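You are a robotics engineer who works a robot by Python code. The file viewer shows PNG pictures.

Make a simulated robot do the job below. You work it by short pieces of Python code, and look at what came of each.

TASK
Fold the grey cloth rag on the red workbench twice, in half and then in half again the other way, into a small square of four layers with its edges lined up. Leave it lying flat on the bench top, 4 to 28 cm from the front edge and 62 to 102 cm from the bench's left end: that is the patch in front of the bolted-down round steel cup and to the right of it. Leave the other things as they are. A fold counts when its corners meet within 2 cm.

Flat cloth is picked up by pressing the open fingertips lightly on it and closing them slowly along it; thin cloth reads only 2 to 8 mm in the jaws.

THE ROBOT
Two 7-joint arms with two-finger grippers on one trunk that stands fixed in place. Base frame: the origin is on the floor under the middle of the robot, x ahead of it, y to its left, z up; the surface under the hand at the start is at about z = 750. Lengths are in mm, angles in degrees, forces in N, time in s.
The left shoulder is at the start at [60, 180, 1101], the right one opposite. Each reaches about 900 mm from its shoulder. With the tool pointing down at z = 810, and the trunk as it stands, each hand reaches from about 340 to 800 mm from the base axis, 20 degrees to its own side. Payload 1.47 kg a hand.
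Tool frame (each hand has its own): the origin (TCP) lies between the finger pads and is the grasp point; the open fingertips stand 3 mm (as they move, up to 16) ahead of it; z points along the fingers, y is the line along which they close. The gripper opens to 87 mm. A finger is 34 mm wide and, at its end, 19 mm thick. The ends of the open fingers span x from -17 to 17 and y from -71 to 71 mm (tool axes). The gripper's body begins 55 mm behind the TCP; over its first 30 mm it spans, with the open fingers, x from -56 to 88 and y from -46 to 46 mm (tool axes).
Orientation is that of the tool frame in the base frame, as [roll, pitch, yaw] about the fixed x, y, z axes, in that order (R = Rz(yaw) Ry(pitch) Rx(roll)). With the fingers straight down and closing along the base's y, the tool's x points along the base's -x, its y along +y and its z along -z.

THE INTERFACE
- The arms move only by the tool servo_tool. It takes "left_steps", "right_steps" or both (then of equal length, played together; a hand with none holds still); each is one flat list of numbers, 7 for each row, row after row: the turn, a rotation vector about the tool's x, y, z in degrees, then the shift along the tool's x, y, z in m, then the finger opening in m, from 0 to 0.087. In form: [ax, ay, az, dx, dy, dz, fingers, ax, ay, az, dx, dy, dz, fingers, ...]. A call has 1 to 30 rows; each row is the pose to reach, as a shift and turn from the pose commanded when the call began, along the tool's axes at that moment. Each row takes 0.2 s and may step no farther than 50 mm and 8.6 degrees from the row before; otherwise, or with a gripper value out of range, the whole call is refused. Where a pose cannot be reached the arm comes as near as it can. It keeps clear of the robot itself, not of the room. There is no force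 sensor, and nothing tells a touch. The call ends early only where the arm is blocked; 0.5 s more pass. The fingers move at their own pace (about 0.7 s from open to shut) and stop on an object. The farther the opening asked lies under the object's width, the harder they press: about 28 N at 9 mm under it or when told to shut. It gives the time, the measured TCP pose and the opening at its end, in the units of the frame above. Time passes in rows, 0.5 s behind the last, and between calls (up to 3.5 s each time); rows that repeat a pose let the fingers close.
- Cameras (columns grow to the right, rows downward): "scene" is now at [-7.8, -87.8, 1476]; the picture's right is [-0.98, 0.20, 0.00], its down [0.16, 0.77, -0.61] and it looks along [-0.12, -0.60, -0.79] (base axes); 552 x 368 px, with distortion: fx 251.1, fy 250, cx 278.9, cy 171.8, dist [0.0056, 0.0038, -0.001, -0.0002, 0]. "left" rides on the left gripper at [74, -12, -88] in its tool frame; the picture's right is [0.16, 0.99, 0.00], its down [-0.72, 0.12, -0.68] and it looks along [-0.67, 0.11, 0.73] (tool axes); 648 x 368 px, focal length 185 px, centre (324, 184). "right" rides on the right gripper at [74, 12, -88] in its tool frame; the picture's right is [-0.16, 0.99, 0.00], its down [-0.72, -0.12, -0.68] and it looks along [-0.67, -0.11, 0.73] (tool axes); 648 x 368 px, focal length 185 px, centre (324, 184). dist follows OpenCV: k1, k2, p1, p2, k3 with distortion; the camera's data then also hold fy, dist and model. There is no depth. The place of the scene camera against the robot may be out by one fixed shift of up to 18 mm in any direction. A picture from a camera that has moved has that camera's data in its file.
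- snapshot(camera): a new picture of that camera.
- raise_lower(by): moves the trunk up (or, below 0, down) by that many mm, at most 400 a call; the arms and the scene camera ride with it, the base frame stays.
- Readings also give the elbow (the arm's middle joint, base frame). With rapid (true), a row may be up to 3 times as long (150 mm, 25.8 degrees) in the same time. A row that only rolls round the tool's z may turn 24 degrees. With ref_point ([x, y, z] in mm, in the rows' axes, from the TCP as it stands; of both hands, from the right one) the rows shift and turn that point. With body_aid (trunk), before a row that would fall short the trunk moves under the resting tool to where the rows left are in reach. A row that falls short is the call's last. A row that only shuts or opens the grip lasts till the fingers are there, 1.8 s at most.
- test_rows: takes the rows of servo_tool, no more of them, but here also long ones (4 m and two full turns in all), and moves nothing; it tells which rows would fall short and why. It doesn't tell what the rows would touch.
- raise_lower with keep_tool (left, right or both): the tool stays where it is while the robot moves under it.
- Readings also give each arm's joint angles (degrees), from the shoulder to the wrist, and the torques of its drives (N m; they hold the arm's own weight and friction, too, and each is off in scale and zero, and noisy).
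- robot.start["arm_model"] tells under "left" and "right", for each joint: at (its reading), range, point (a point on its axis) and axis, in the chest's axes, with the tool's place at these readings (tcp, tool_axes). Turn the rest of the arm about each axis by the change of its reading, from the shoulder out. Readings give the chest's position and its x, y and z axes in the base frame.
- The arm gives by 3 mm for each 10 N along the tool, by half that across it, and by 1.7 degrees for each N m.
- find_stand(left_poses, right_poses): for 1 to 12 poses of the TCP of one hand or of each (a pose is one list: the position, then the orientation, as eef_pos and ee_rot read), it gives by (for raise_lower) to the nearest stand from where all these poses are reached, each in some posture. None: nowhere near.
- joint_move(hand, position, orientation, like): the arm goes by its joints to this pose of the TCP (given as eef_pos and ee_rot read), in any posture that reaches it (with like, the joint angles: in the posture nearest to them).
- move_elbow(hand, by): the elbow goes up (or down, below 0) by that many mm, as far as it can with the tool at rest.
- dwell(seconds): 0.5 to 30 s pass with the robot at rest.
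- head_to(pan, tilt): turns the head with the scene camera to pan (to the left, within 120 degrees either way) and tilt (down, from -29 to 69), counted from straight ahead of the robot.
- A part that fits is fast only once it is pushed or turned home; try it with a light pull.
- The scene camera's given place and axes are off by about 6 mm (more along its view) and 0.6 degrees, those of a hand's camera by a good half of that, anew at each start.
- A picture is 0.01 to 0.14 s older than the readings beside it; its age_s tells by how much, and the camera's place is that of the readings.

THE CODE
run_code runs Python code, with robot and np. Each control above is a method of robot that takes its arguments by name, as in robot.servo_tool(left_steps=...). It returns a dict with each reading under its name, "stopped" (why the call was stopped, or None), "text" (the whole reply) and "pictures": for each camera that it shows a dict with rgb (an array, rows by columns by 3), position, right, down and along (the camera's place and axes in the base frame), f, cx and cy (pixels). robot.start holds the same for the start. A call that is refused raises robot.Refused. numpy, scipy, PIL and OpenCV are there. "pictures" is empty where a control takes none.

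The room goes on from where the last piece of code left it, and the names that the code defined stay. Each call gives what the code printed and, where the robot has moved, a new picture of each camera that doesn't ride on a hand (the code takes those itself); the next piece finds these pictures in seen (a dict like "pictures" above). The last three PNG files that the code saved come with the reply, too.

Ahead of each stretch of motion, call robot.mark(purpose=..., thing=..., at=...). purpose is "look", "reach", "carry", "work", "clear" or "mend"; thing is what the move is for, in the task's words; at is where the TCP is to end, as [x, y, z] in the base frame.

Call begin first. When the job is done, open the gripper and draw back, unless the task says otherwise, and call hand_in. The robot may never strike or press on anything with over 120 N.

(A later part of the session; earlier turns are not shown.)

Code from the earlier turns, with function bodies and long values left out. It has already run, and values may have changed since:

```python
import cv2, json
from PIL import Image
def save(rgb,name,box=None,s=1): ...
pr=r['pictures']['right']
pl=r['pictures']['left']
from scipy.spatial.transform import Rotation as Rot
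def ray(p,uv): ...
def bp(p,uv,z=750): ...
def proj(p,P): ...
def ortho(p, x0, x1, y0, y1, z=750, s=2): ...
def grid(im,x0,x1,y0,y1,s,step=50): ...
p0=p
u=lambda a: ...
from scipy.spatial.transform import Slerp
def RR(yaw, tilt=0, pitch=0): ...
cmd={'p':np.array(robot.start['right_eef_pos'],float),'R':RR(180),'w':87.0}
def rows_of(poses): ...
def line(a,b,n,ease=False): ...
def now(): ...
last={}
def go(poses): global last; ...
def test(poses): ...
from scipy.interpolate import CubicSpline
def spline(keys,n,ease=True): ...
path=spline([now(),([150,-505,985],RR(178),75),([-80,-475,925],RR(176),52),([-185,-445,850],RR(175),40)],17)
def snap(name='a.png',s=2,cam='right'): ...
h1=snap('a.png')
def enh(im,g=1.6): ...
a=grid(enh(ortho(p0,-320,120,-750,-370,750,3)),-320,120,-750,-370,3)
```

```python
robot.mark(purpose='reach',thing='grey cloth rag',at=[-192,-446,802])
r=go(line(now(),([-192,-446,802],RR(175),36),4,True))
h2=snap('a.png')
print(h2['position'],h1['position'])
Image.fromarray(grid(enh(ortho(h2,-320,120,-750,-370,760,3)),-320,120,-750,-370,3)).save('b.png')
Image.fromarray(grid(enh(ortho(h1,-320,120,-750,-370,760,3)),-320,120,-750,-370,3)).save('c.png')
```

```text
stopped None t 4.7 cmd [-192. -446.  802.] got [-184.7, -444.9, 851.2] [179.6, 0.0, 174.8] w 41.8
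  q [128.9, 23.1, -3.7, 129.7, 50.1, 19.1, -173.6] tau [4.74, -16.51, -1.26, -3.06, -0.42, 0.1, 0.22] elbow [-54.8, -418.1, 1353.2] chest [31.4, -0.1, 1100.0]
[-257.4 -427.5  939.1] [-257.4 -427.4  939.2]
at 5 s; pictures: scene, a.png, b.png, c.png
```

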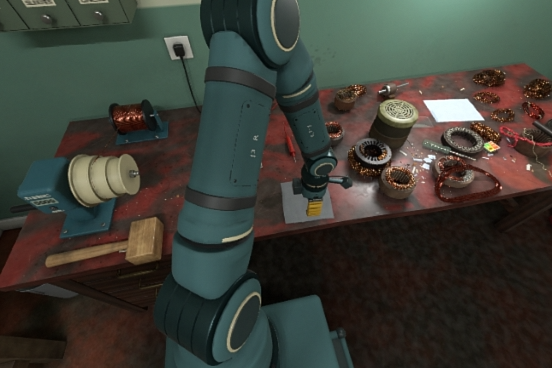

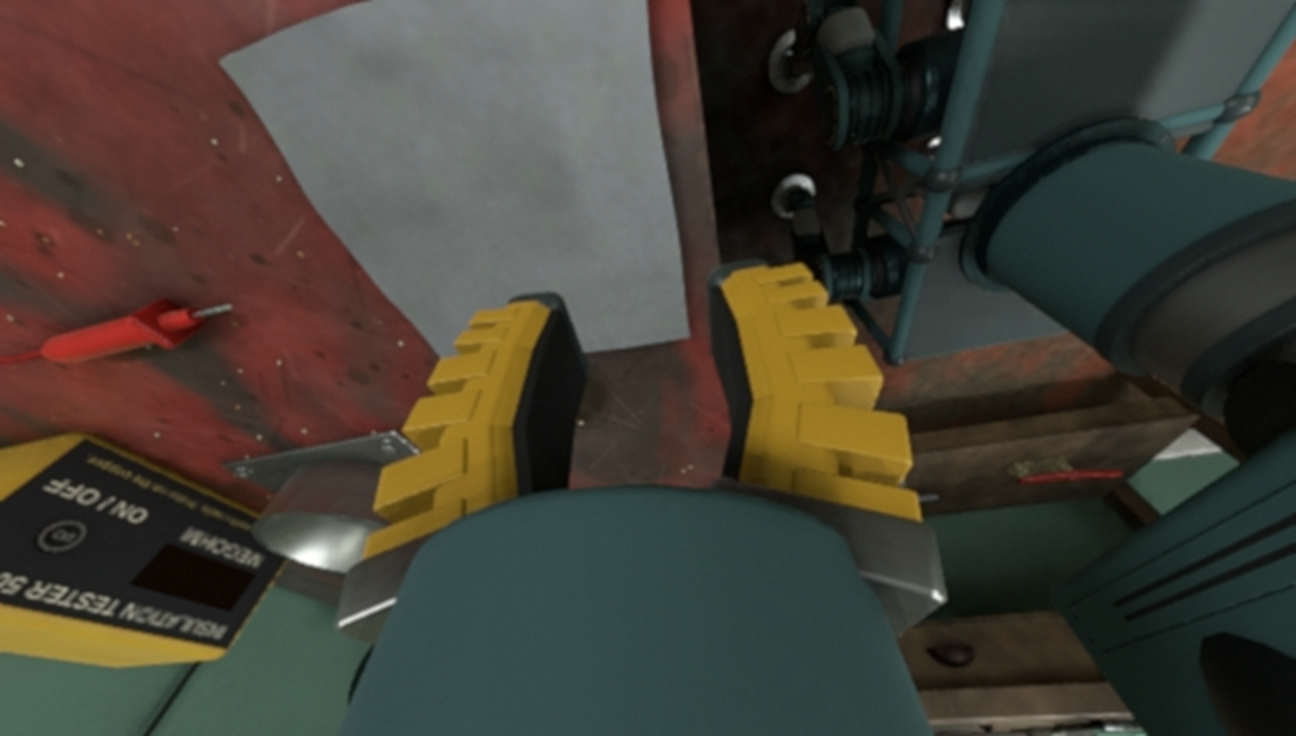

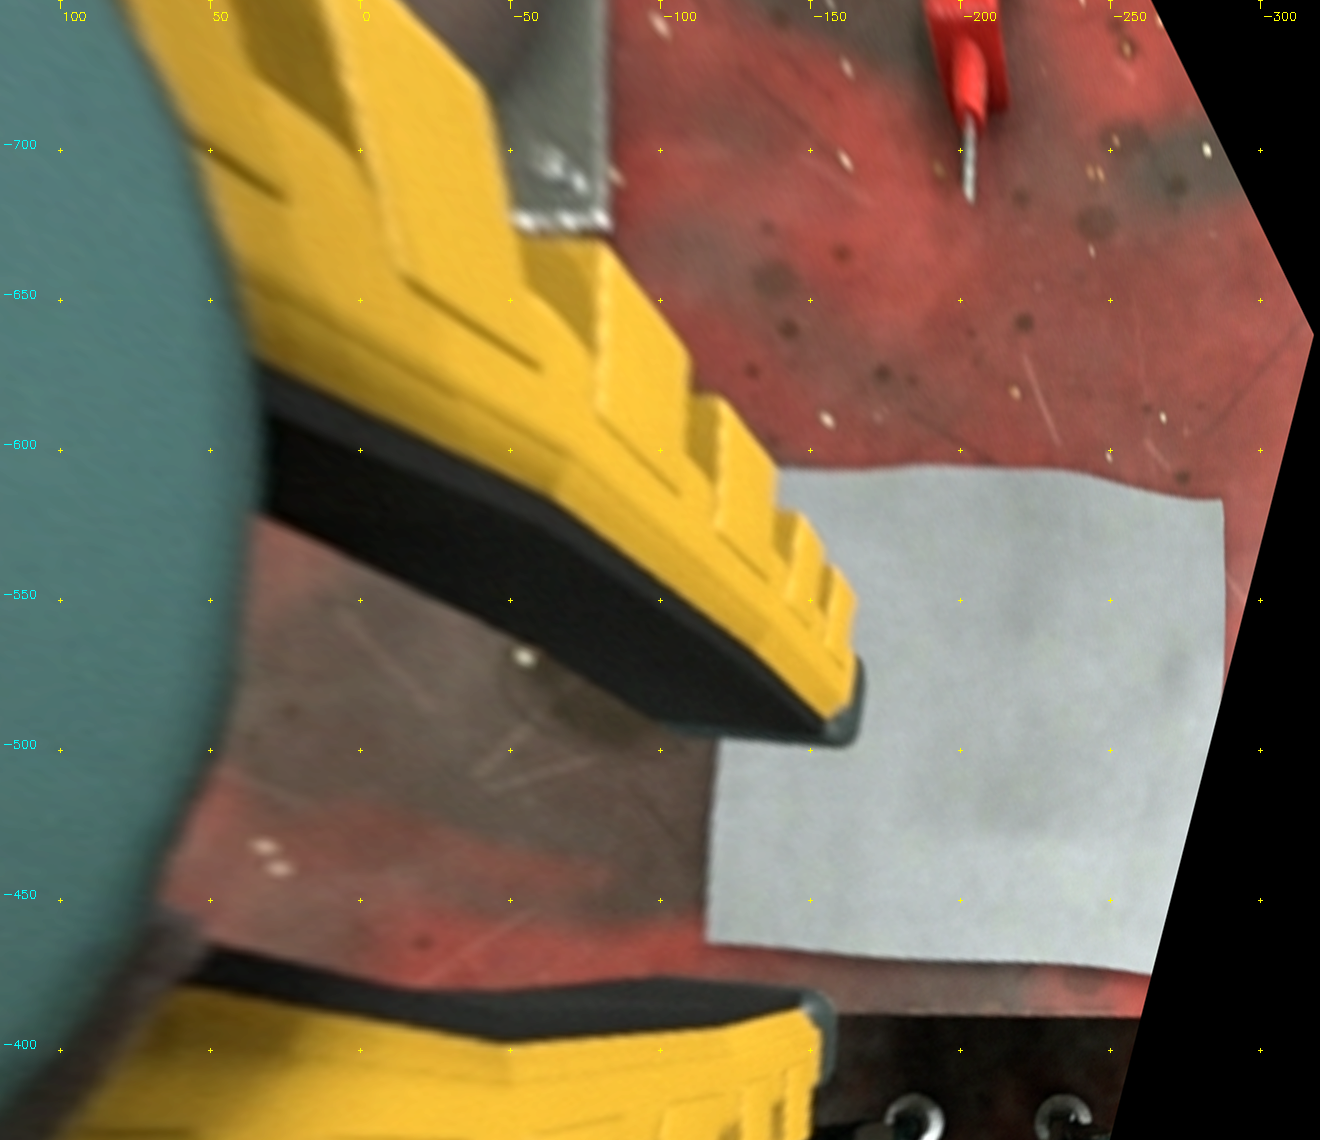

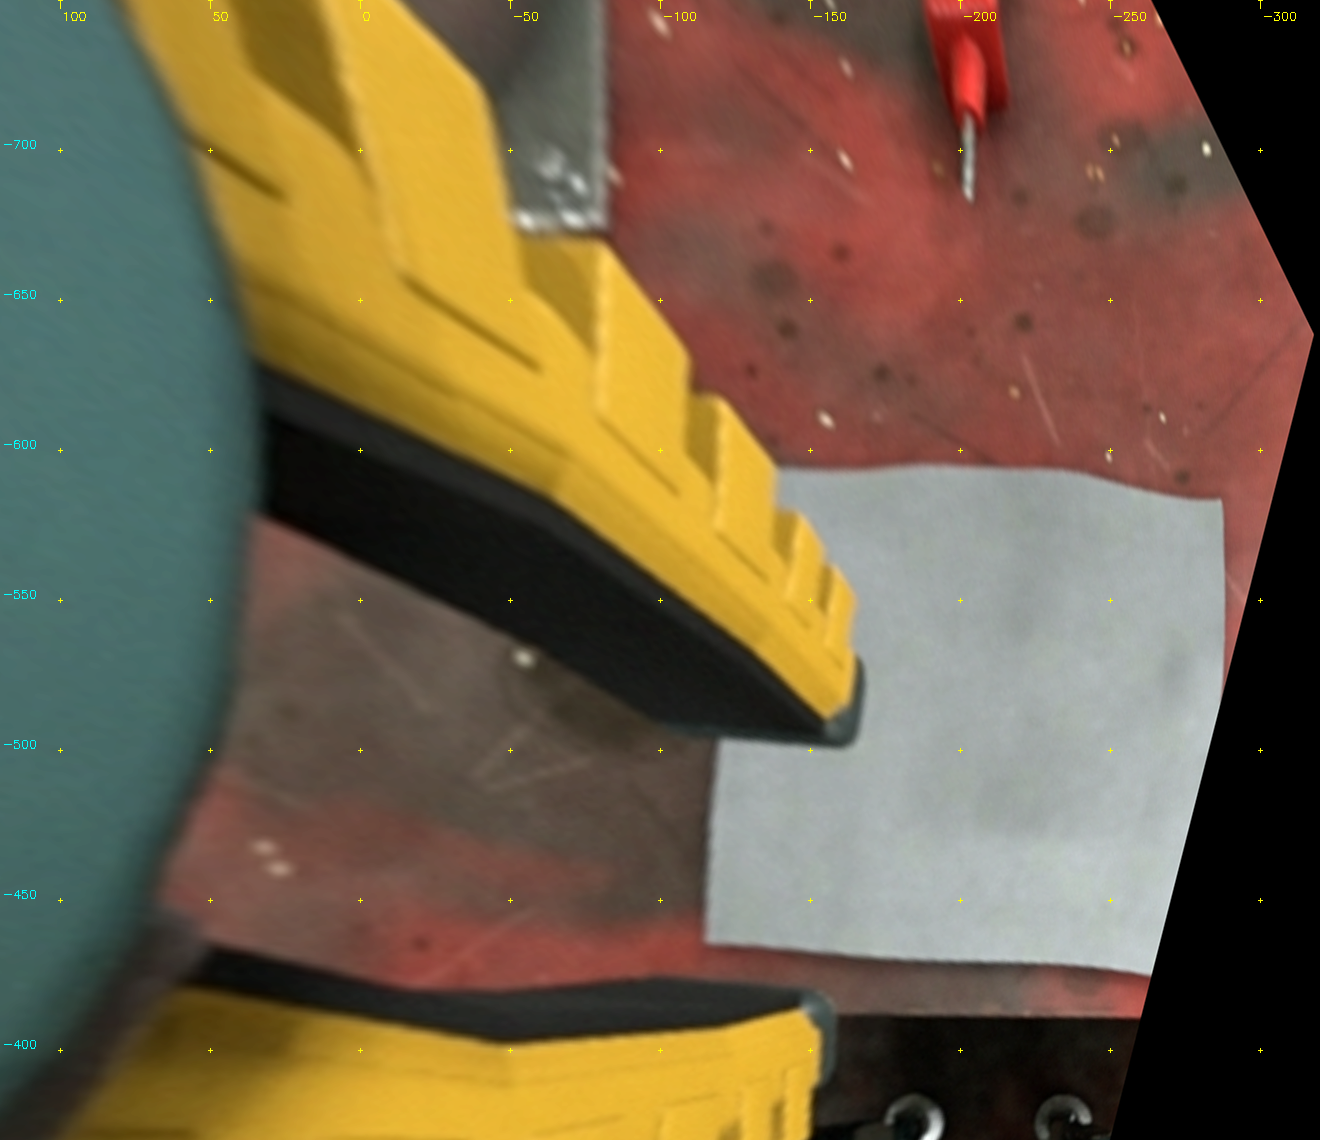

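```python
print(last['text'])
print(r.keys())
```

```text
clock: 4.7
left_eef_pos: [519.6, -62.5, 952.0]
left_ee_rot: [-179.9, 0.0, 180.0]
left_width: 86.8
left_joint angles: [-35.2, 48.9, -10.2, 96.9, -14.2, 45.0, 38.8]
left_joint torques: [-5.55, -19.81, 1.92, -6.01, -0.03, 0.06, 0.05]
left_elbow: [309.3, 95.7, 1356.7]
right_eef_pos: [-184.7, -444.9, 851.2]
right_ee_rot: [179.6, 0.0, 174.8]
right_width: 41.8
right_joint angles: [128.9, 23.1, -3.7, 129.7, 50.1, 19.1, -173.6]
right_joint torques: [4.74, -16.51, -1.26, -3.06, -0.42, 0.1, 0.22]
right_elbow: [-54.8, -418.1, 1353.2]
right hand out of reach, approached as far as the arm can: row 1 (row 1: joint 1, 7 at its end (1 is at the shoulder); short by 9.0 mm and 1.0 degrees)
right joints allow a turn about the tool's z of: [360.0, 0.0]
trunk travel left (down, up): [-100.0, 130.0]
chest position: [31.4, -0.1, 1100.0]
chest axes: [[1.0, 0.0, 0.0], [0.0, 1.0, 0.0001], [0.0, -0.0001, 1.0]]
head pan, tilt: [-101.5, 52.2]
dict_keys(['stopped', 'text', 'clock', 'left_eef_pos', 'left_ee_rot', 'left_width', 'left_joint angles', 'left_joint torques', 'left_elbow', 'right_eef_pos', 'right_ee_rot', 'right_width', 'right_joint angles', 'right_joint torques', 'right_elbow', 'right hand out of reach, approached as far as the arm can', "right joints allow a turn about the tool's z of", 'trunk travel left (down, up)', 'chest position', 'chest axes', 'head pan, tilt', 'pictures'])
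at 5 s; pictures: none, as the robot has not moved
```

```python
from scipy.optimize import least_squares
M=robot.start['arm_model']['right']
q0=np.array(M['at']); PT=np.array(M['point']); AX=np.array(M['axis']); AX/=np.linalg.norm(AX,axis=1)[:,None]
RNG=np.array(M['range']); CH=np.array([31.5,0,1100.0])
def fk(q,allp=False):
    R=np.eye(3); t=np.zeros(3); pts=[]
    for i in range(7):
        pts.append(R@PT[i]+t+CH)
        Ri=Rot.from_rotvec(AX[i]*np.radians(q[i]-q0[i])).as_matrix()
        t=R@(PT[i]-Ri@PT[i])+t; R=R@Ri
    P=R@np.array(M['tcp'])+t+CH; Rt=R@np.array(M['tool_axes']).T
    return (P,Rt,np.array(pts)) if allp else (P,Rt)
qn=np.array(last['right_joint angles'])
print(fk(qn,True))
def ik(P,R,qi,fix=None):
    def f(q):
        p_,R_=fk(q)
        e=np.r_[p_-P,Rot.from_matrix(R.as_matrix().T@R_).as_rotvec()*300,(q-qi)*0.003]
        if fix: e=np.r_[e,(q[fix[0]]-fix[1])*5]
        return e
    s=least_squares(f,qi); return s.x,np.linalg.norm(s.fun[:6])
def margin(q): return np.minimum(q-RNG[:,0],RNG[:,1]-q).min()
for name,P,R in [('pre',[-192,-446,802],RR(175)),('g1',[-192,-446,776],RR(175)),('rel1',[-202,-560,785],RR(175,-45)),('g2',[-265,-545,776],RR(85)),('rel2',[-150,-550,785],RR(85,45))]:
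    print(name); q=qn.copy()
    for j3 in [-60,-45,-30,-15,0,15,30,45,60]:
        q,e=ik(np.array(P,float),R,qn,(2,j3)); print('  ',q,round(e,1),'margin',round(margin(q),1),'elbow',fk(q,True)[2][3])
```

```text
(array([-182.3, -445.2,  851.3]), array([[-1. ,  0.1,  0. ],
       [ 0.1,  1. ,  0. ],
       [-0. ,  0. , -1. ]]), array([[  61.5, -122.9,  944.4],
       [  61.5, -179.7, 1100. ],
       [  34.6, -245.4, 1182.9],
       [ -51.6, -417.6, 1353.9],
       [-108.7, -446.9, 1259.8],
       [-182.9, -446.7, 1043.7],
       [-182.7, -446.1,  973.7]]))
pre
   [  83.3   51.4  -60.   126.6   93.3   53.2 -201.6] 0.0 margin -29.6 elbow [  64.1 -532.4 1197.3]
   [  94.    41.2  -45.   126.6   87.6   39.6 -201.8] 0.0 margin -29.8 elbow [  17.  -509.4 1252.4]
   [ 106.    35.5  -30.   126.6   82.    29.6 -200.2] 0.0 margin -28.2 elbow [ -22.1 -484.7 1284. ]
   [ 118.7   32.6  -15.   126.6   75.1   21.6 -196.4] 0.0 margin -24.4 elbow [ -55.6 -460.5 1303.3]
   [ 131.5   31.7    0.   126.6   64.1   14.6 -188.1] 0.0 margin -16.1 elbow [ -86.3 -435.9 1315.4]
   [ 144.4   32.6   15.   126.6   38.6    8.8 -165.3] 0.0 margin -15.4 elbow [-117.  -409.3 1322. ]
   [ 157.1   35.5   30.   126.6  -24.1    7.6 -105.6] 0.0 margin -28.1 elbow [-150.2 -378.1 1323. ]
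   [ 169.1   41.3   45.   126.6 -425.    15.   291.6] 0.0 margin -261.0 elbow [-188.7 -338.1 1314.8]
   [ 179.8   51.4   60.   126.6  459.   -28.1 -597.5] 0.0 margin -425.5 elbow [-234.7 -283.7 1288. ]
g1
   [  82.6   57.5  -60.   125.    98.5   56.2 -202.5] 0.0 margin -30.5 elbow [  70.  -540.6 1159.8]
   [  93.3   46.5  -45.   125.    93.2   41.5 -204.5] 0.0 margin -32.5 elbow [  18.9 -522.3 1221.3]
   [ 105.2   40.2  -30.   125.    88.6   30.5 -204.8] 0.0 margin -32.8 elbow [ -24.8 -498.5 1257.5]
   [ 117.8   36.9  -15.   125.    83.2   21.5 -203.3] 0.0 margin -31.3 elbow [ -62.6 -473.4 1279.5]
   [ 130.7   35.9    0.   125.    74.6   13.4 -198.1] 0.0 margin -26.1 elbow [ -97.4 -446.9 1292.9]
   [ 143.5   36.9   15.   125.    47.6    6.1 -174.5] 0.0 margin -14.5 elbow [-131.7 -417.6 1299.8]
   [156.1  40.2  30.  125.  -50.1   6.3 -80.5] 0.0 margin -27.1 elbow [-168.2 -382.8 1299.7]
   [ 168.1   46.5   45.   125.   101.2  -16.5 -236.3] 0.0 margin -64.3 elbow [-209.2 -338.2 1288.4]
   [178.7  57.5  60.  125.  -89.   31.2 -52.4] 0.0 margin -49.7 elbow [-254.7 -278.5 1255.4]
rel1
   [  87.6   70.2  -60.    71.7   41.    86.9 -140.4] 0.0 margin 28.1 elbow [  44.  -544.6 1079.2]
   [  93.3   63.3  -45.    71.7   28.    81.6 -132.6] 0.0 margin 33.4 elbow [  15.8 -542.4 1116.3]
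   [ 100.4   58.5  -30.    71.7   15.5   78.5 -124.7] 0.0 margin 28.6 elbow [ -16.1 -534.7 1143.1]
   [ 108.4   55.8  -15.    71.7    3.6   77.2 -116.8] 0.0 margin 20.6 elbow [ -49.  -523.2 1160.8]
   [ 116.8   54.9   -0.    71.7   -7.9   77.5 -109.1] 0.0 margin 12.2 elbow [ -82.3 -508.7 1170.3]
   [ 125.2   55.8   15.    71.7  -19.2   79.2 -101.7] 0.0 margin 3.8 elbow [-115.6 -491.6 1172.3]
   [133.2  58.6  30.   71.7 -30.6  82.5 -94.5] 0.0 margin -4.2 elbow [-148.8 -471.8 1166.1]
   [140.3  63.3  45.   71.7 -42.3  87.6 -87.7] 0.0 margin -11.3 elbow [-180.9 -449.1 1150.3]
   [146.   70.2  60.   71.7 -54.4  94.5 -81.5] 0.0 margin -17.0 elbow [-209.6 -424.4 1123.1]
g2
   [ 90.3  61.  -60.  100.2  85.6  59.2 -91.8] 0.0 margin 38.7 elbow [  27.5 -542.  1138.1]
   [ 98.6  52.  -45.  100.2  74.6  47.2 -89.2] 0.0 margin 30.4 elbow [  -9.8 -527.2 1189.6]
   [108.4  46.3 -30.  100.2  62.9  37.8 -83.8] 0.0 margin 20.6 elbow [ -46.3 -506.9 1223.5]
   [119.   43.2 -15.  100.2  49.   30.6 -75.1] 0.0 margin 10.0 elbow [ -80.6 -484.  1245.2]
   [130.1  42.2  -0.  100.2  31.   25.3 -61.9] 0.0 margin -1.1 elbow [-113.6 -459.2 1258.4]
   [141.1  43.2  15.  100.2   7.6  22.6 -43. ] 0.0 margin -12.1 elbow [-146.7 -431.8 1264.3]
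   [151.7  46.3  30.  100.2 -19.6  23.5 -20.8] 0.0 margin -22.7 elbow [-181.1 -400.4 1262.3]
   [161.6  52.   45.  100.2 -44.7  29.   -1.5] 0.0 margin -32.6 elbow [-217.7 -363.1 1249.5]
   [169.8  61.   60.  100.2 -64.6  39.   11.2] 0.0 margin -40.8 elbow [-255.1 -318.8 1219.5]
rel2
   [  54.5   61.1  -60.   117.3  211.5   -7.8 -195.7] 0.0 margin -47.5 elbow [ 225.4 -502.7 1151.9]
   [  64.5   50.3  -45.   117.3  298.8   12.8 -289.9] 0.0 margin -134.8 elbow [ 165.7 -514.9 1203.2]
   [  75.8   43.9  -30.   117.3  281.1   23.4 -277.6] 0.0 margin -117.1 elbow [ 110.9 -517.4 1231.8]
   [ 87.9  40.6 -15.  117.3  93.8 -32.8 -95. ] 0.0 margin 29.7 elbow [  61.6 -514.8 1247. ]
   [100.2  39.5  -0.  117.3  88.9 -41.3 -94.7] 0.0 margin 28.8 elbow [  15.2 -508.6 1253.5]
   [112.6  40.6  15.  117.3  84.8 -49.9 -95.4] 0.0 margin 16.4 elbow [ -31.1 -499.  1252.8]
   [124.7  43.9  30.  117.3  80.6 -59.2 -96.8] 0.0 margin 4.3 elbow [ -80.  -485.  1243.6]
   [136.   50.4  45.  117.3  75.7 -70.2 -99.4] 0.0 margin -7.0 elbow [-133.9 -464.1 1221.7]
   [ 146.    61.1   60.   117.3   68.9  -84.  -103.9] 0.0 margin -17.0 elbow [-192.  -431.9 1177.7]
at 5 s; pictures: none, as the robot has not moved
```

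```python
def sync(r=None):
    r=r or last
    cmd['p']=np.array(r['right_eef_pos'],float); cmd['R']=Rot.from_euler('xyz',r['right_ee_rot'],degrees=True)
sync(); cmd['w']=40
path=line(now(),([-140,-512,803],RR(85),36),13)
rest=[([-140,-512,776],RR(85),36)]+line(([-140,-512,776],RR(85),0),([-190,-508,820],RR(85,-20),0),5)+line(([-190,-508,820],RR(85,-20),0),([-245,-503,785],RR(85,-45),0),5)+[([-280,-500,830],RR(85,-45),30)]
test(path+rest)
for name,P,R in [('g1',[-140,-512,776],RR(85)),('rel1',[-245,-503,785],RR(85,-45)),('out',[-280,-500,830],RR(85,-45)),('g2',[-235,-445,776],RR(-5)),('rel2',[-245,-550,785],RR(-5,45))]:
    print(name, R.as_matrix()[:,2])
    for j3 in [-45,-30,-15,0]:
        q,e=ik(np.array(P,float),R,np.array([110,40,-20,110,50,40,-50.]),(2,j3)); print('  ',q,round(e,1),'margin',round(margin(q),1),'elbow',fk(q,True)[2][3])
```

```text
every row is in reach
g1 [ 0. -0. -1.]
   [ 83.   44.1 -45.  121.1  87.   37.3 -97.5] 0.0 margin 25.9 elbow [  68.5 -519.9 1234.5]
   [ 94.6  38.2 -30.  121.1  80.1  27.1 -95.4] 0.0 margin 25.9 elbow [  22.8 -504.2 1264.6]
   [106.9  35.2 -15.  121.1  71.   18.8 -90. ] 0.0 margin 22.1 elbow [ -17.2 -487.  1282.4]
   [119.4  34.2   0.  121.1  54.3  12.  -76.6] 0.0 margin 9.6 elbow [ -54.3 -468.5 1292.6]
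rel1 [ 0.7 -0.1 -0.7]
   [114.   66.  -45.   84.3  74.9  98.9 -94.8] 0.0 margin 15.0 elbow [-102.1 -506.8 1112.3]
   [122.4  60.3 -30.   84.3  64.6  89.4 -91.2] 0.0 margin 6.6 elbow [-132.  -486.1 1150.4]
   [131.6  57.  -15.   84.3  54.6  81.4 -86.6] 0.0 margin -2.6 elbow [-161.6 -459.4 1176.8]
   [141.3  55.9  -0.   84.3  44.4  74.8 -80.8] 0.0 margin -12.3 elbow [-190.2 -428.3 1193.4]
out [ 0.7 -0.1 -0.7]
   [118.8  62.9 -45.   80.4  70.3 102.5 -92.6] 0.0 margin 10.2 elbow [-123.7 -493.1 1136.8]
   [126.8  57.6 -30.   80.4  60.4  94.  -88.7] 0.0 margin 2.2 elbow [-147.9 -471.  1172.1]
   [135.6  54.6 -15.   80.3  50.9  86.9 -83.9] 0.0 margin -6.6 elbow [-172.2 -444.1 1196.8]
   [144.9  53.6  -0.   80.3  41.2  81.  -78.2] 0.0 margin -15.9 elbow [-196.2 -413.8 1212.5]
g2 [-0. -0. -1.]
   [ 99.   48.8 -45.  119.3  88.8  44.1 -22.9] 0.0 margin 27.7 elbow [ -10.3 -521.4 1209.3]
   [110.5  42.5 -30.  119.3  82.   33.  -21.5] 0.0 margin 18.5 elbow [ -50.6 -495.3 1247.3]
   [122.7  39.1 -15.  119.3  73.7  24.  -17.4] 0.0 margin 6.3 elbow [ -86.  -467.5 1271.1]
   [135.2  38.1  -0.  119.3  60.5  16.2  -7.9] 0.0 margin -6.2 elbow [-118.8 -438.2 1285.9]
rel2 [ 0.1  0.7 -0.7]
   [ 98.5  65.4 -45.   67.5  27.4  82.5  44.7] 0.0 margin 30.5 elbow [ -15.1 -537.5 1105.2]
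   [105.2  60.8 -30.   67.5  14.7  79.5  52.3] 0.0 margin 23.8 elbow [ -43.9 -528.7 1131.6]
   [112.7  58.1 -15.   67.5   2.4  78.4  60. ] 0.0 margin 16.3 elbow [ -74.2 -515.9 1149.4]
   [120.7  57.2  -0.   67.5  -9.4  78.9  67.4] 0.0 margin 8.3 elbow [-104.9 -500.1 1159.4]
at 5 s; pictures: scene
```

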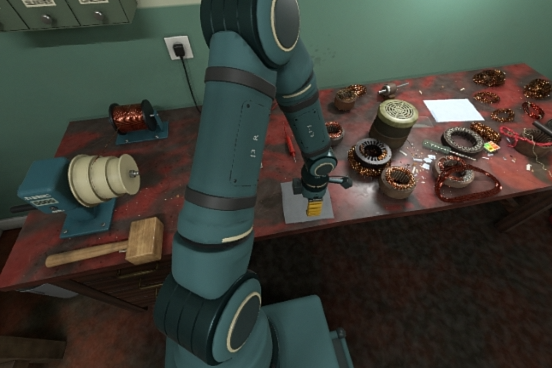

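```python
robot.mark(purpose='reach',thing='grey cloth rag',at=[-140,-512,803])
r=go(path)
print([ (k,v) for k,v in r.items() if 'reach' in k or 'allow' in k])
h2=snap('a.png')
print(h2['position'])
Image.fromarray(grid(enh(ortho(h2,-320,120,-750,-370,760,3)),-320,120,-750,-370,3)).save('b.png')
```

```text
stopped None t 7.7 cmd [-140. -512.  803.] got [-139.8, -513.4, 803.0] [-180.0, -0.5, 84.9] w 38.0
  q [101.7, 31.6, -21.3, 122.5, 65.6, 22.2, -84.0] tau [4.22, -17.92, -2.21, -2.61, -0.28, 0.03, 0.12] elbow [0.8, -481.5, 1303.7] chest [31.5, 0.0, 1100.0]
[("right joints allow a turn about the tool's z of", [260.0, -130.0])]
[-122.1 -440.   890.8]
at 8 s; pictures: scene, a.png, b.png
```

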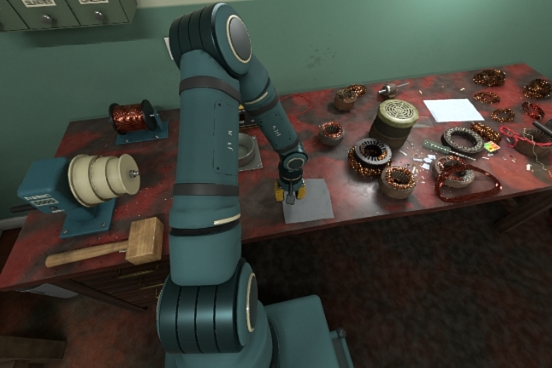

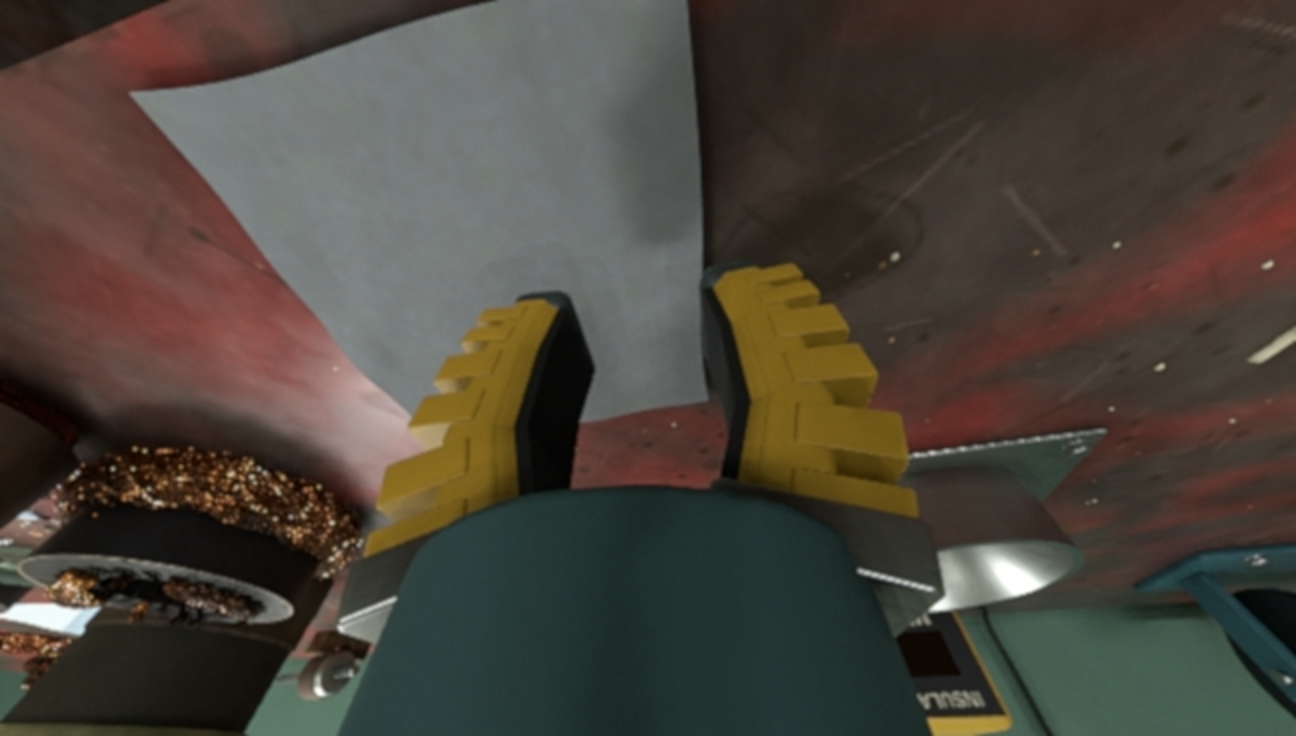

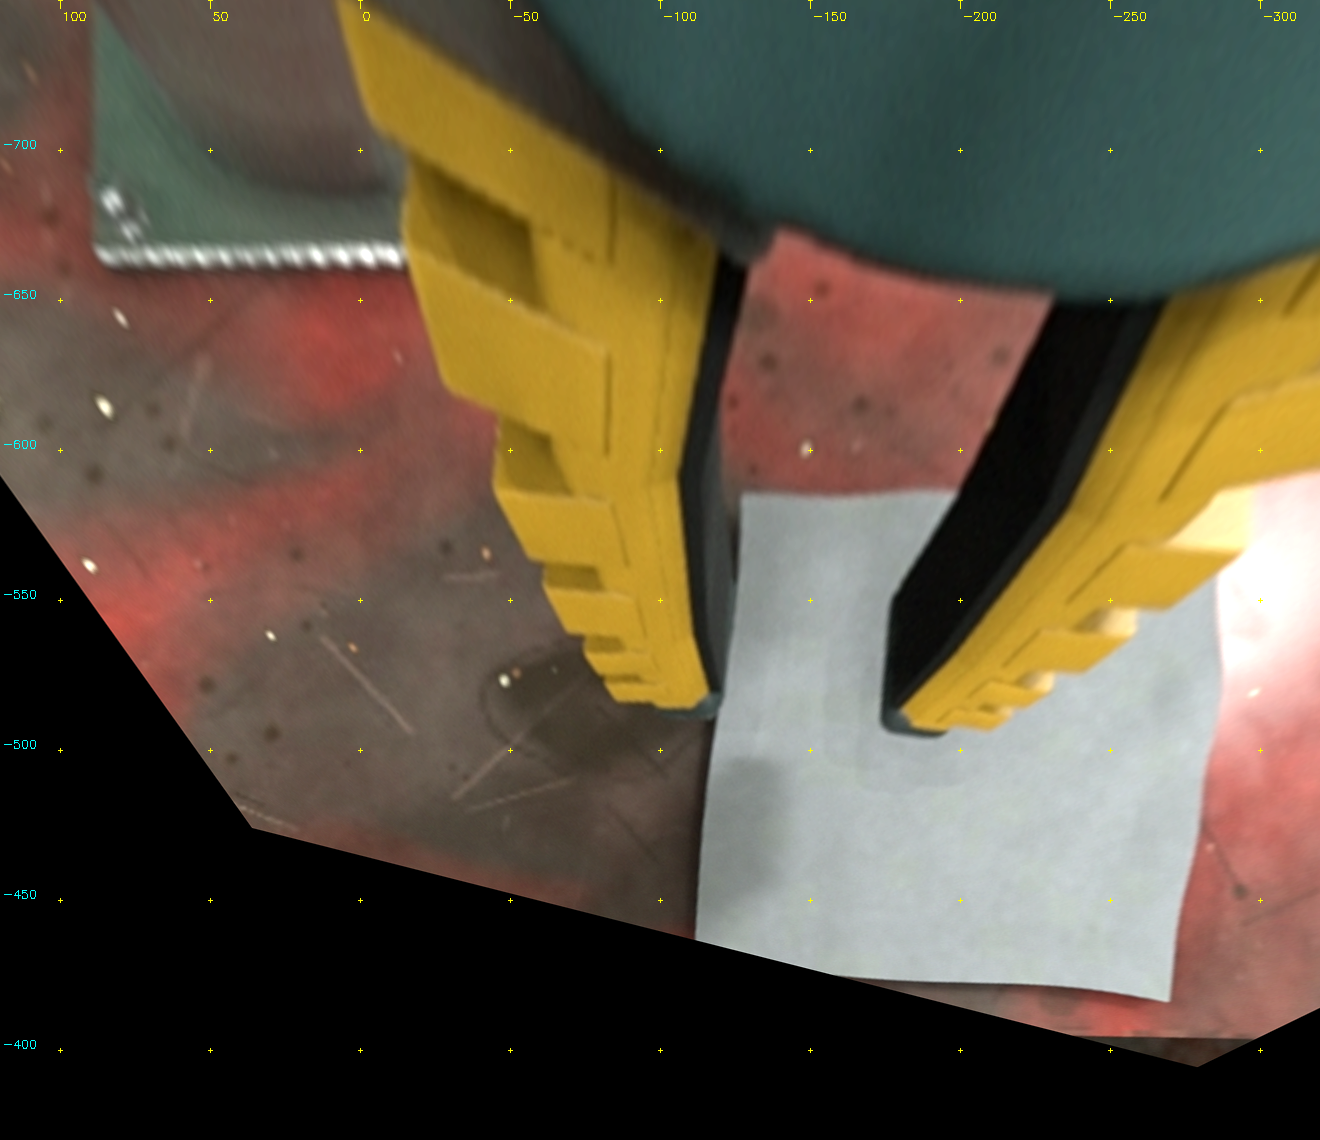

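```python
def o2w(cr,z,x1=120,y0=-750,s=3): 
    cr=np.array(cr,float); return np.c_[x1-cr[:,0]/s,y0+cr[:,1]/s,np.full(len(cr),z)]
A=[(826,420),(1023,322),(841,252),(788,328),(751,371),(881,373),(524,657),(476,775),(592,759),(290,712)]
B=[(806,449),(1001,355),(822,288),(768,361),(733,401),(861,405),(504,680),(455,797),(572,781),(272,733)]
ua=proj(h1,o2w(A,760)); ub=proj(h2,o2w(B,760))
def toolR(p):
    # tool axes from the camera's axes
    Ct=np.array([[-0.16,0.99,0],[-0.72,-0.12,-0.68],[-0.67,-0.11,0.73]]); U,_,V=np.linalg.svd(Ct); Ct=U@V
    Cb=np.array([p['right'],p['down'],p['along']]); return Cb.T@Ct
def adj(p,x):
    Rt=toolR(p); q=dict(p); q['position']=np.array(p['position'])+Rt@x[:3]
    Q=Rot.from_rotvec(Rt@np.radians(x[3:6])).as_matrix()
    for k in ('right','down','along'): q[k]=Q@np.array(p[k])
    return q
# scene <-> hand marks (ortho at 750)
SA=[(810,388),(1210,103),(1018,287),(825,212),(1093,180),(752,242),(489,640)]
SB=[(767,427),(1149,150),(965,324),(777,256),(1035,222),(712,280),(468,658)]
usa=proj(h1,o2w(SA,750)); usb=proj(p0,o2w(SB,750))
S2h=[(104,407),(89,565),(207,685),(806,449),(504,680),(486,553),(297,554)]
S2s=[(38,375),(26,547),(212,720),(767,427),(468,658),(437,533),(236,531)]
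us2h=proj(h2,o2w(S2h,760))[[3,4,5,6,2,0,1]]; us2s=proj(p0,o2w(S2s,750))[[3,4,5,6,2,0,1]]
def adjs(p,x):
    q=dict(p); q['position']=np.array(p['position'])+x[:3]
    Q=Rot.from_rotvec(np.radians(x[3:6])).as_matrix()
    for k in ('right','down','along'): q[k]=Q@np.array(p[k])
    return q
def res(x):
    z=x[6]; a=adj(h1,x); b=adj(h2,x); s=adjs(p0,x[7:13])
    e=[(proj(b,bp(a,ua,z))-ub).ravel()/0.5,(proj(s,bp(a,usa,z))-usb).ravel()/0.5,(proj(s,bp(b,us2h,z))-us2s).ravel()/0.5,x[:3]/3,x[3:6]/0.35,x[7:10]/11,x[10:13]/0.5]
    return np.concatenate(e)
x0=np.zeros(13); x0[6]=755
sol=least_squares(res,x0,loss='soft_l1'); np.set_printoptions(precision=2)
print(sol.x,np.sqrt(np.diag(np.linalg.inv(sol.jac.T@sol.jac)))); print(sol.fun)
save(h2['rgb'],'a.png',(230,110,410,260),7)
```

```text
[ -4.33   0.17   0.5   -0.51  -0.36  -0.28 756.72  -2.98   0.13   8.38
  -0.06   0.16  -0.68] [0.9  1.14 3.02 0.15 0.08 0.45 3.4  7.11 6.27 7.64 0.42 0.4  0.51]
[ -0.09  -0.03   0.24   0.3    0.33   0.08  -0.51   0.2    0.34  -0.45
   0.41   0.44  -1.01  -0.13  -1.19   0.92   0.54   0.24   0.71  -1.84
   0.18  -0.99  -0.55   0.21   0.26  -0.03   0.77  -0.31   0.24   0.15
   0.16   0.44  -0.93   1.06   0.01  -0.77  -0.98   0.94   0.72  -0.39
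   1.71   0.16 -12.73  -6.57   0.02   0.93   0.12  -0.08  -1.44   0.06
   0.17  -1.46  -1.02  -0.8   -0.27   0.01   0.76  -0.12   0.31  -1.36]
at 8 s; pictures: a.png
```

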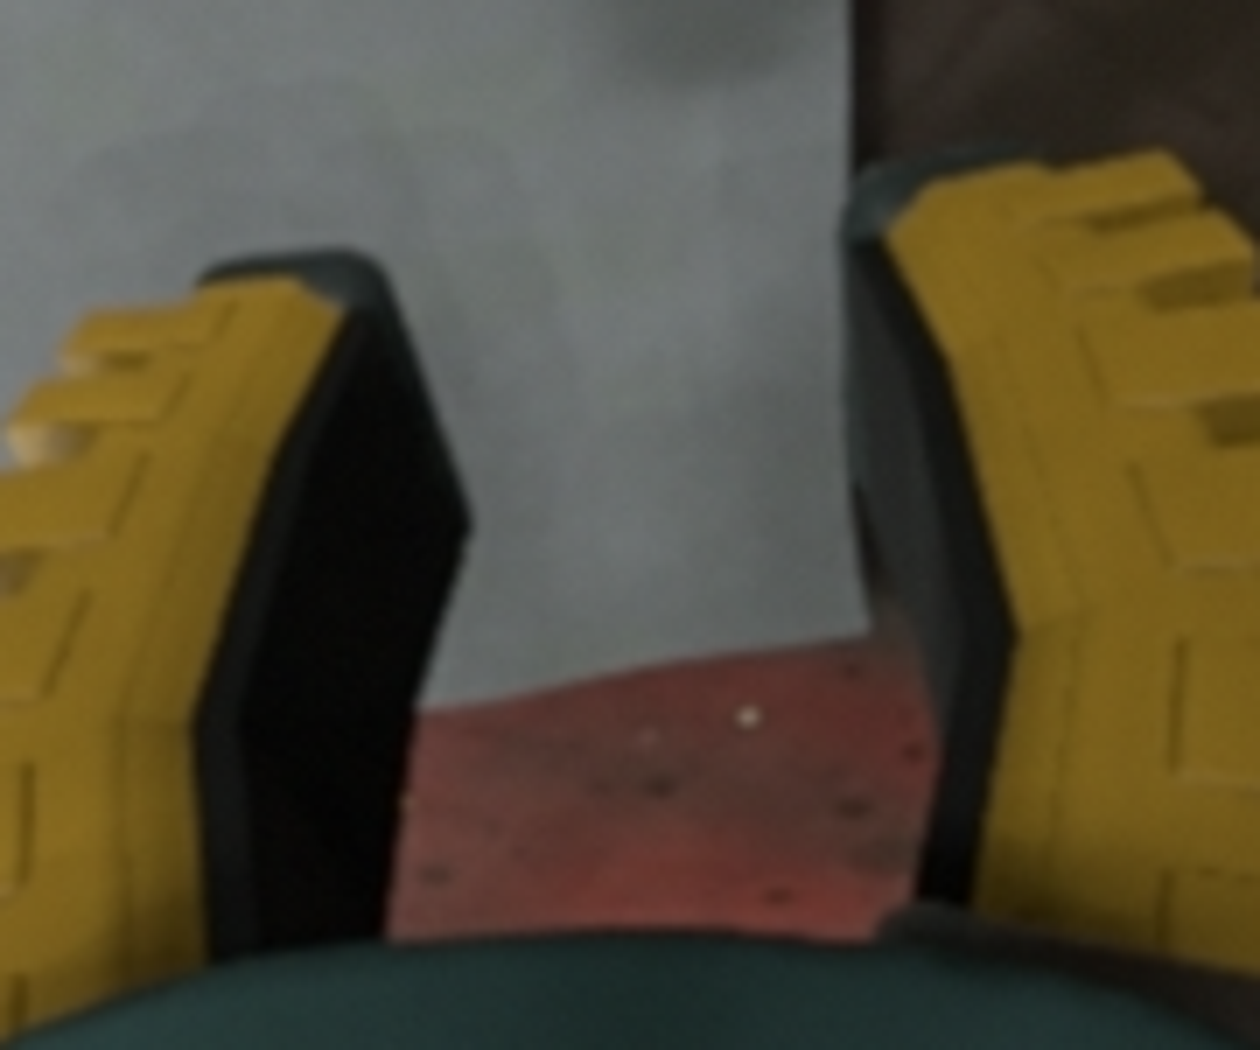

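```python
keep=[0,1,2,3,4,6]; us2h=us2h[keep]; us2s=us2s[keep]
sol=least_squares(res,sol.x,loss='soft_l1'); X=sol.x; print(X)
ZT=X[6]
a=adj(h1,X); b=adj(h2,X); s=adjs(p0,X[7:13])
u2=lambda a:(np.array(a,float)+0.5)/2-0.5
print('h1 D,B',bp(a,u2([[690,337],[220,63]]),ZT+2))
print('h2 C,A, left edge',bp(b,u2([[130,92],[707,402],[688,2],[698,130],[703,250]]),ZT+2))
print('scene',bp(s,u([[843,549],[972,536],[1002,654],[857,670]]),ZT+2))
print('bench edge',bp(a,u2([[694,2],[718,250]]),ZT),bp(b,u2([[0,69],[150,8]]),ZT), 'left end',bp(adj(pr,X),np.array([[757,420],[640,432]])/2,ZT))
# fingertips in tool frame
Rt=toolR(h2); tcp=np.array(last['right_eef_pos'])
for zt in (13,16,19):
    Pp=bp(b,np.array([[385,285],[845,215],[470,525],[870,610]])/7+[230,110]-0.43,tcp[2]-zt); print(zt,(Pp-tcp)@Rt)
Image.fromarray(grid(enh(ortho(b,-320,-60,-650,-390,ZT+2,4)),-320,-60,-650,-390,4)).save('b.png')
```

```text
[ -4.3    0.2    0.49  -0.5   -0.36  -0.29 756.7   -2.96   0.53   8.09
  -0.11   0.11  -0.75]
h1 D,B [[-108.15 -433.89  758.7 ]
 [-280.1  -581.44  758.7 ]]
h2 C,A, left edge [[-267.46 -422.26  758.7 ]
 [-126.2  -593.85  758.7 ]
 [-110.38 -442.43  758.7 ]
 [-112.12 -470.48  758.7 ]
 [-116.13 -509.    758.7 ]]
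scene [[-127.25 -590.4   758.7 ]
 [-282.3  -576.55  758.7 ]
 [-263.46 -419.61  758.7 ]
 [-107.76 -434.01  758.7 ]]
bench edge [[-253.68 -407.81  756.7 ]
 [-159.76 -410.24  756.7 ]] [[-298.51 -409.45  756.7 ]
 [-244.64 -410.26  756.7 ]] left end [[ 700.26 -405.69  756.7 ]
 [ 700.25 -571.72  756.7 ]]
13 [[ 11.27 -22.16  13.11]
 [ 11.65  19.29  13.08]
 [-18.71 -22.15  12.86]
 [-38.87  19.04  12.67]]
16 [[  9.48 -23.17  16.1 ]
 [  9.88  19.52  16.07]
 [-21.4  -23.16  15.84]
 [-42.16  19.27  15.64]]
19 [[  7.69 -24.17  19.08]
 [  8.1   19.75  19.06]
 [-24.08 -24.17  18.82]
 [-45.45  19.5   18.61]]
at 8 s; pictures: b.png
```

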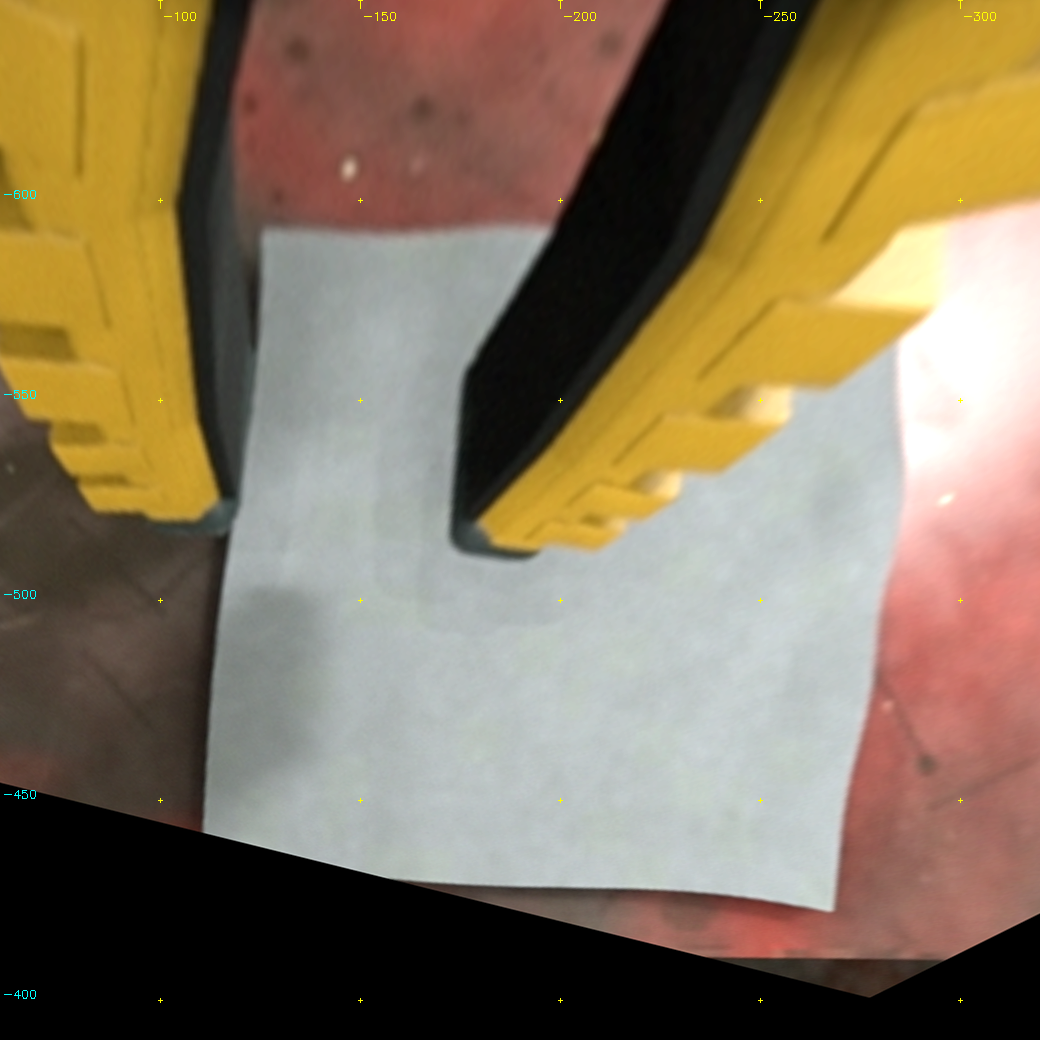

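```python
def go2(poses):
    r=go(poses)
    bad=[(k,v) for k,v in r.items() if 'reach' in k]
    if bad or r['stopped']: print('!!',bad,r['stopped']); sync(r)
    return r
def crop(q,name,box=(200,60,450,260),s=5): save(q['rgb'],name,box,s)
robot.mark(purpose='reach',thing='grey cloth rag',at=[-134,-511,768])
r=go2([([-137,-511,793],RR(85),36),([-134.5,-510.5,782],RR(85),36),([-134,-510.5,774],RR(85),36),([-134,-510.5,770],RR(85),36),([-134,-510.5,768],RR(85),36)])
h3=snap('a.png'); crop(h3,'b.png')
```

```text
stopped None t 9.2 cmd [-134.  -510.5  768. ] got [-132.5, -510.2, 769.4] [-179.9, -0.5, 85.0] w 38.5
  q [104.4, 36.2, -16.5, 121.5, 74.4, 18.9, -92.1] tau [3.77, -17.55, -1.19, -1.56, -0.37, 0.25, 0.12] elbow [-12.2, -490.6, 1273.6] chest [31.2, 0.0, 1100.5]
at 9 s; pictures: scene, a.png, b.png
```

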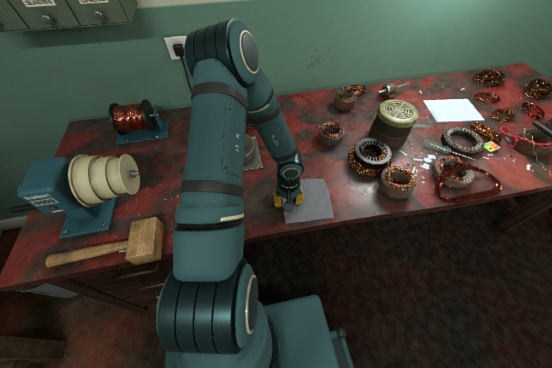

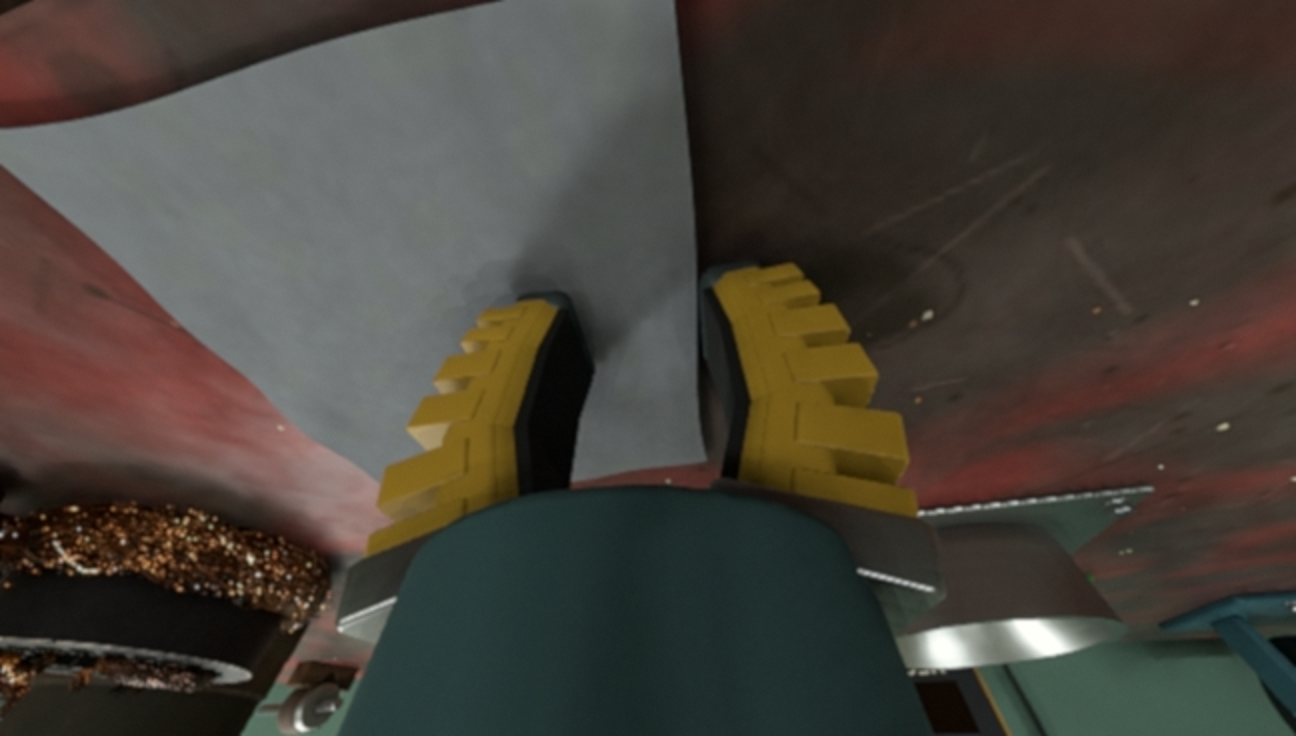

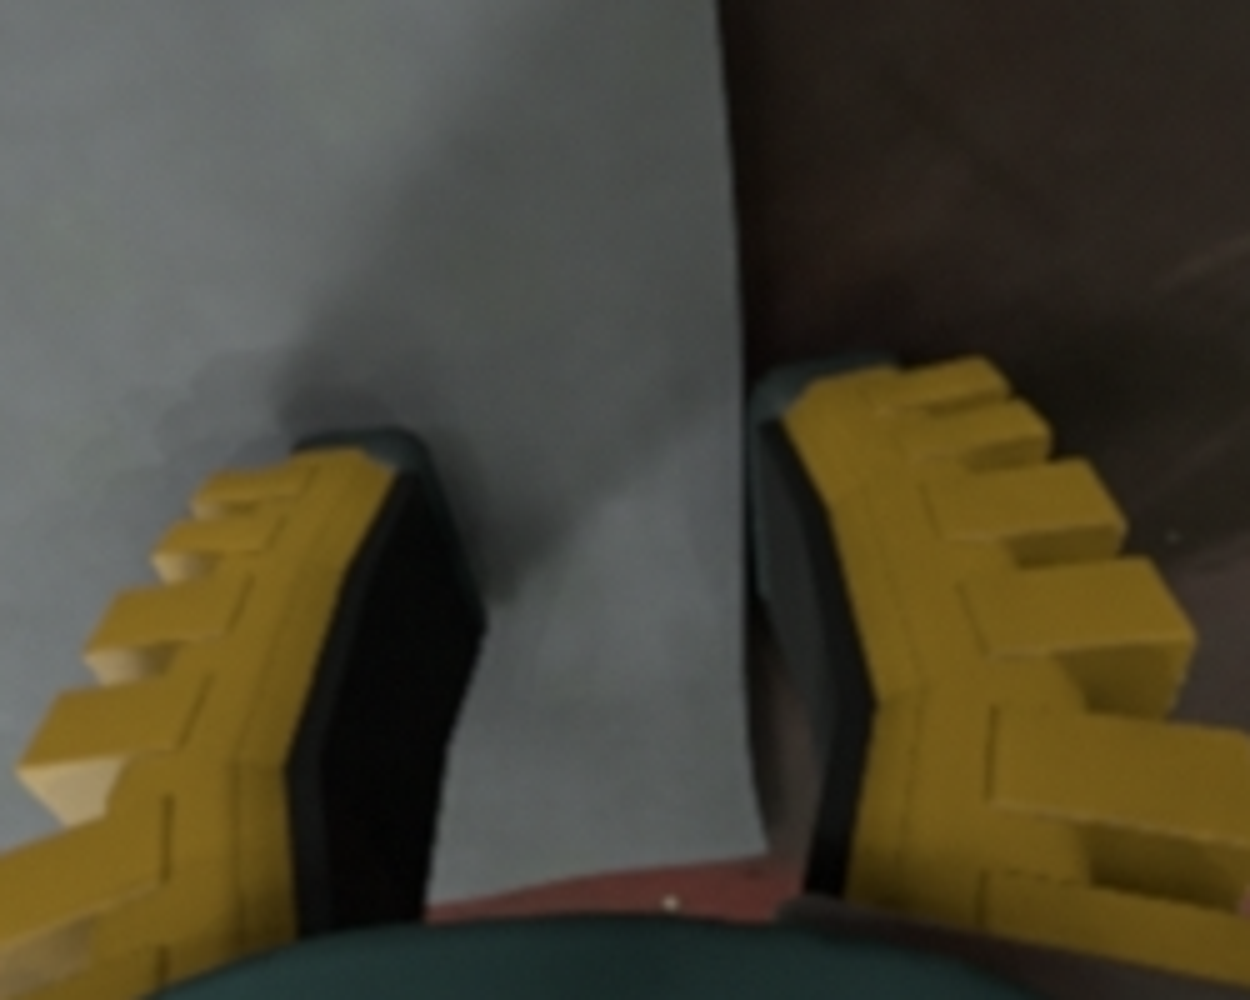

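```python
c=adj(h3,X)
Image.fromarray(grid(enh(ortho(c,-320,120,-750,-370,ZT,3)),-320,120,-750,-370,3)).save('a.png')
Image.fromarray(grid(enh(ortho(b,-320,120,-750,-370,ZT,3)),-320,120,-750,-370,3)).save('b.png')
# table height from h2/h3 photo-consistency
def gray(im): 
    g=cv2.cvtColor(im,cv2.COLOR_RGB2GRAY).astype(np.float32); return g-cv2.GaussianBlur(g,(0,0),8)
for z in np.arange(748,766,2):
    g1=gray(ortho(b,-65,20,-545,-480,z,3)); g2=gray(ortho(c,-65,20,-545,-480,z,3))
    print(z,np.corrcoef(g1.ravel(),g2.ravel())[0,1].round(3),np.array(cv2.phaseCorrelate(g1,g2)[0])/3)
Image.fromarray(np.hstack([cv2.resize(enh(q['rgb'][120:200,240:400],2.5),None,fx=5,fy=5,interpolation=cv2.INTER_CUBIC) for q in (h2,h3)])).save('c.png')
```

```text
748 0.012 [-2.26 -0.18]
750 0.131 [-1.52  0.01]
752 0.241 [-2.26 -0.03]
754 0.296 [-1.8  0.2]
756 0.298 [-1.06  1.03]
758 0.246 [-0.95  1.33]
760 0.146 [-0.59  1.9 ]
762 0.026 [-0.11  2.28]
764 -0.073 [0.02 2.63]
at 9 s; pictures: a.png, b.png, c.png
```

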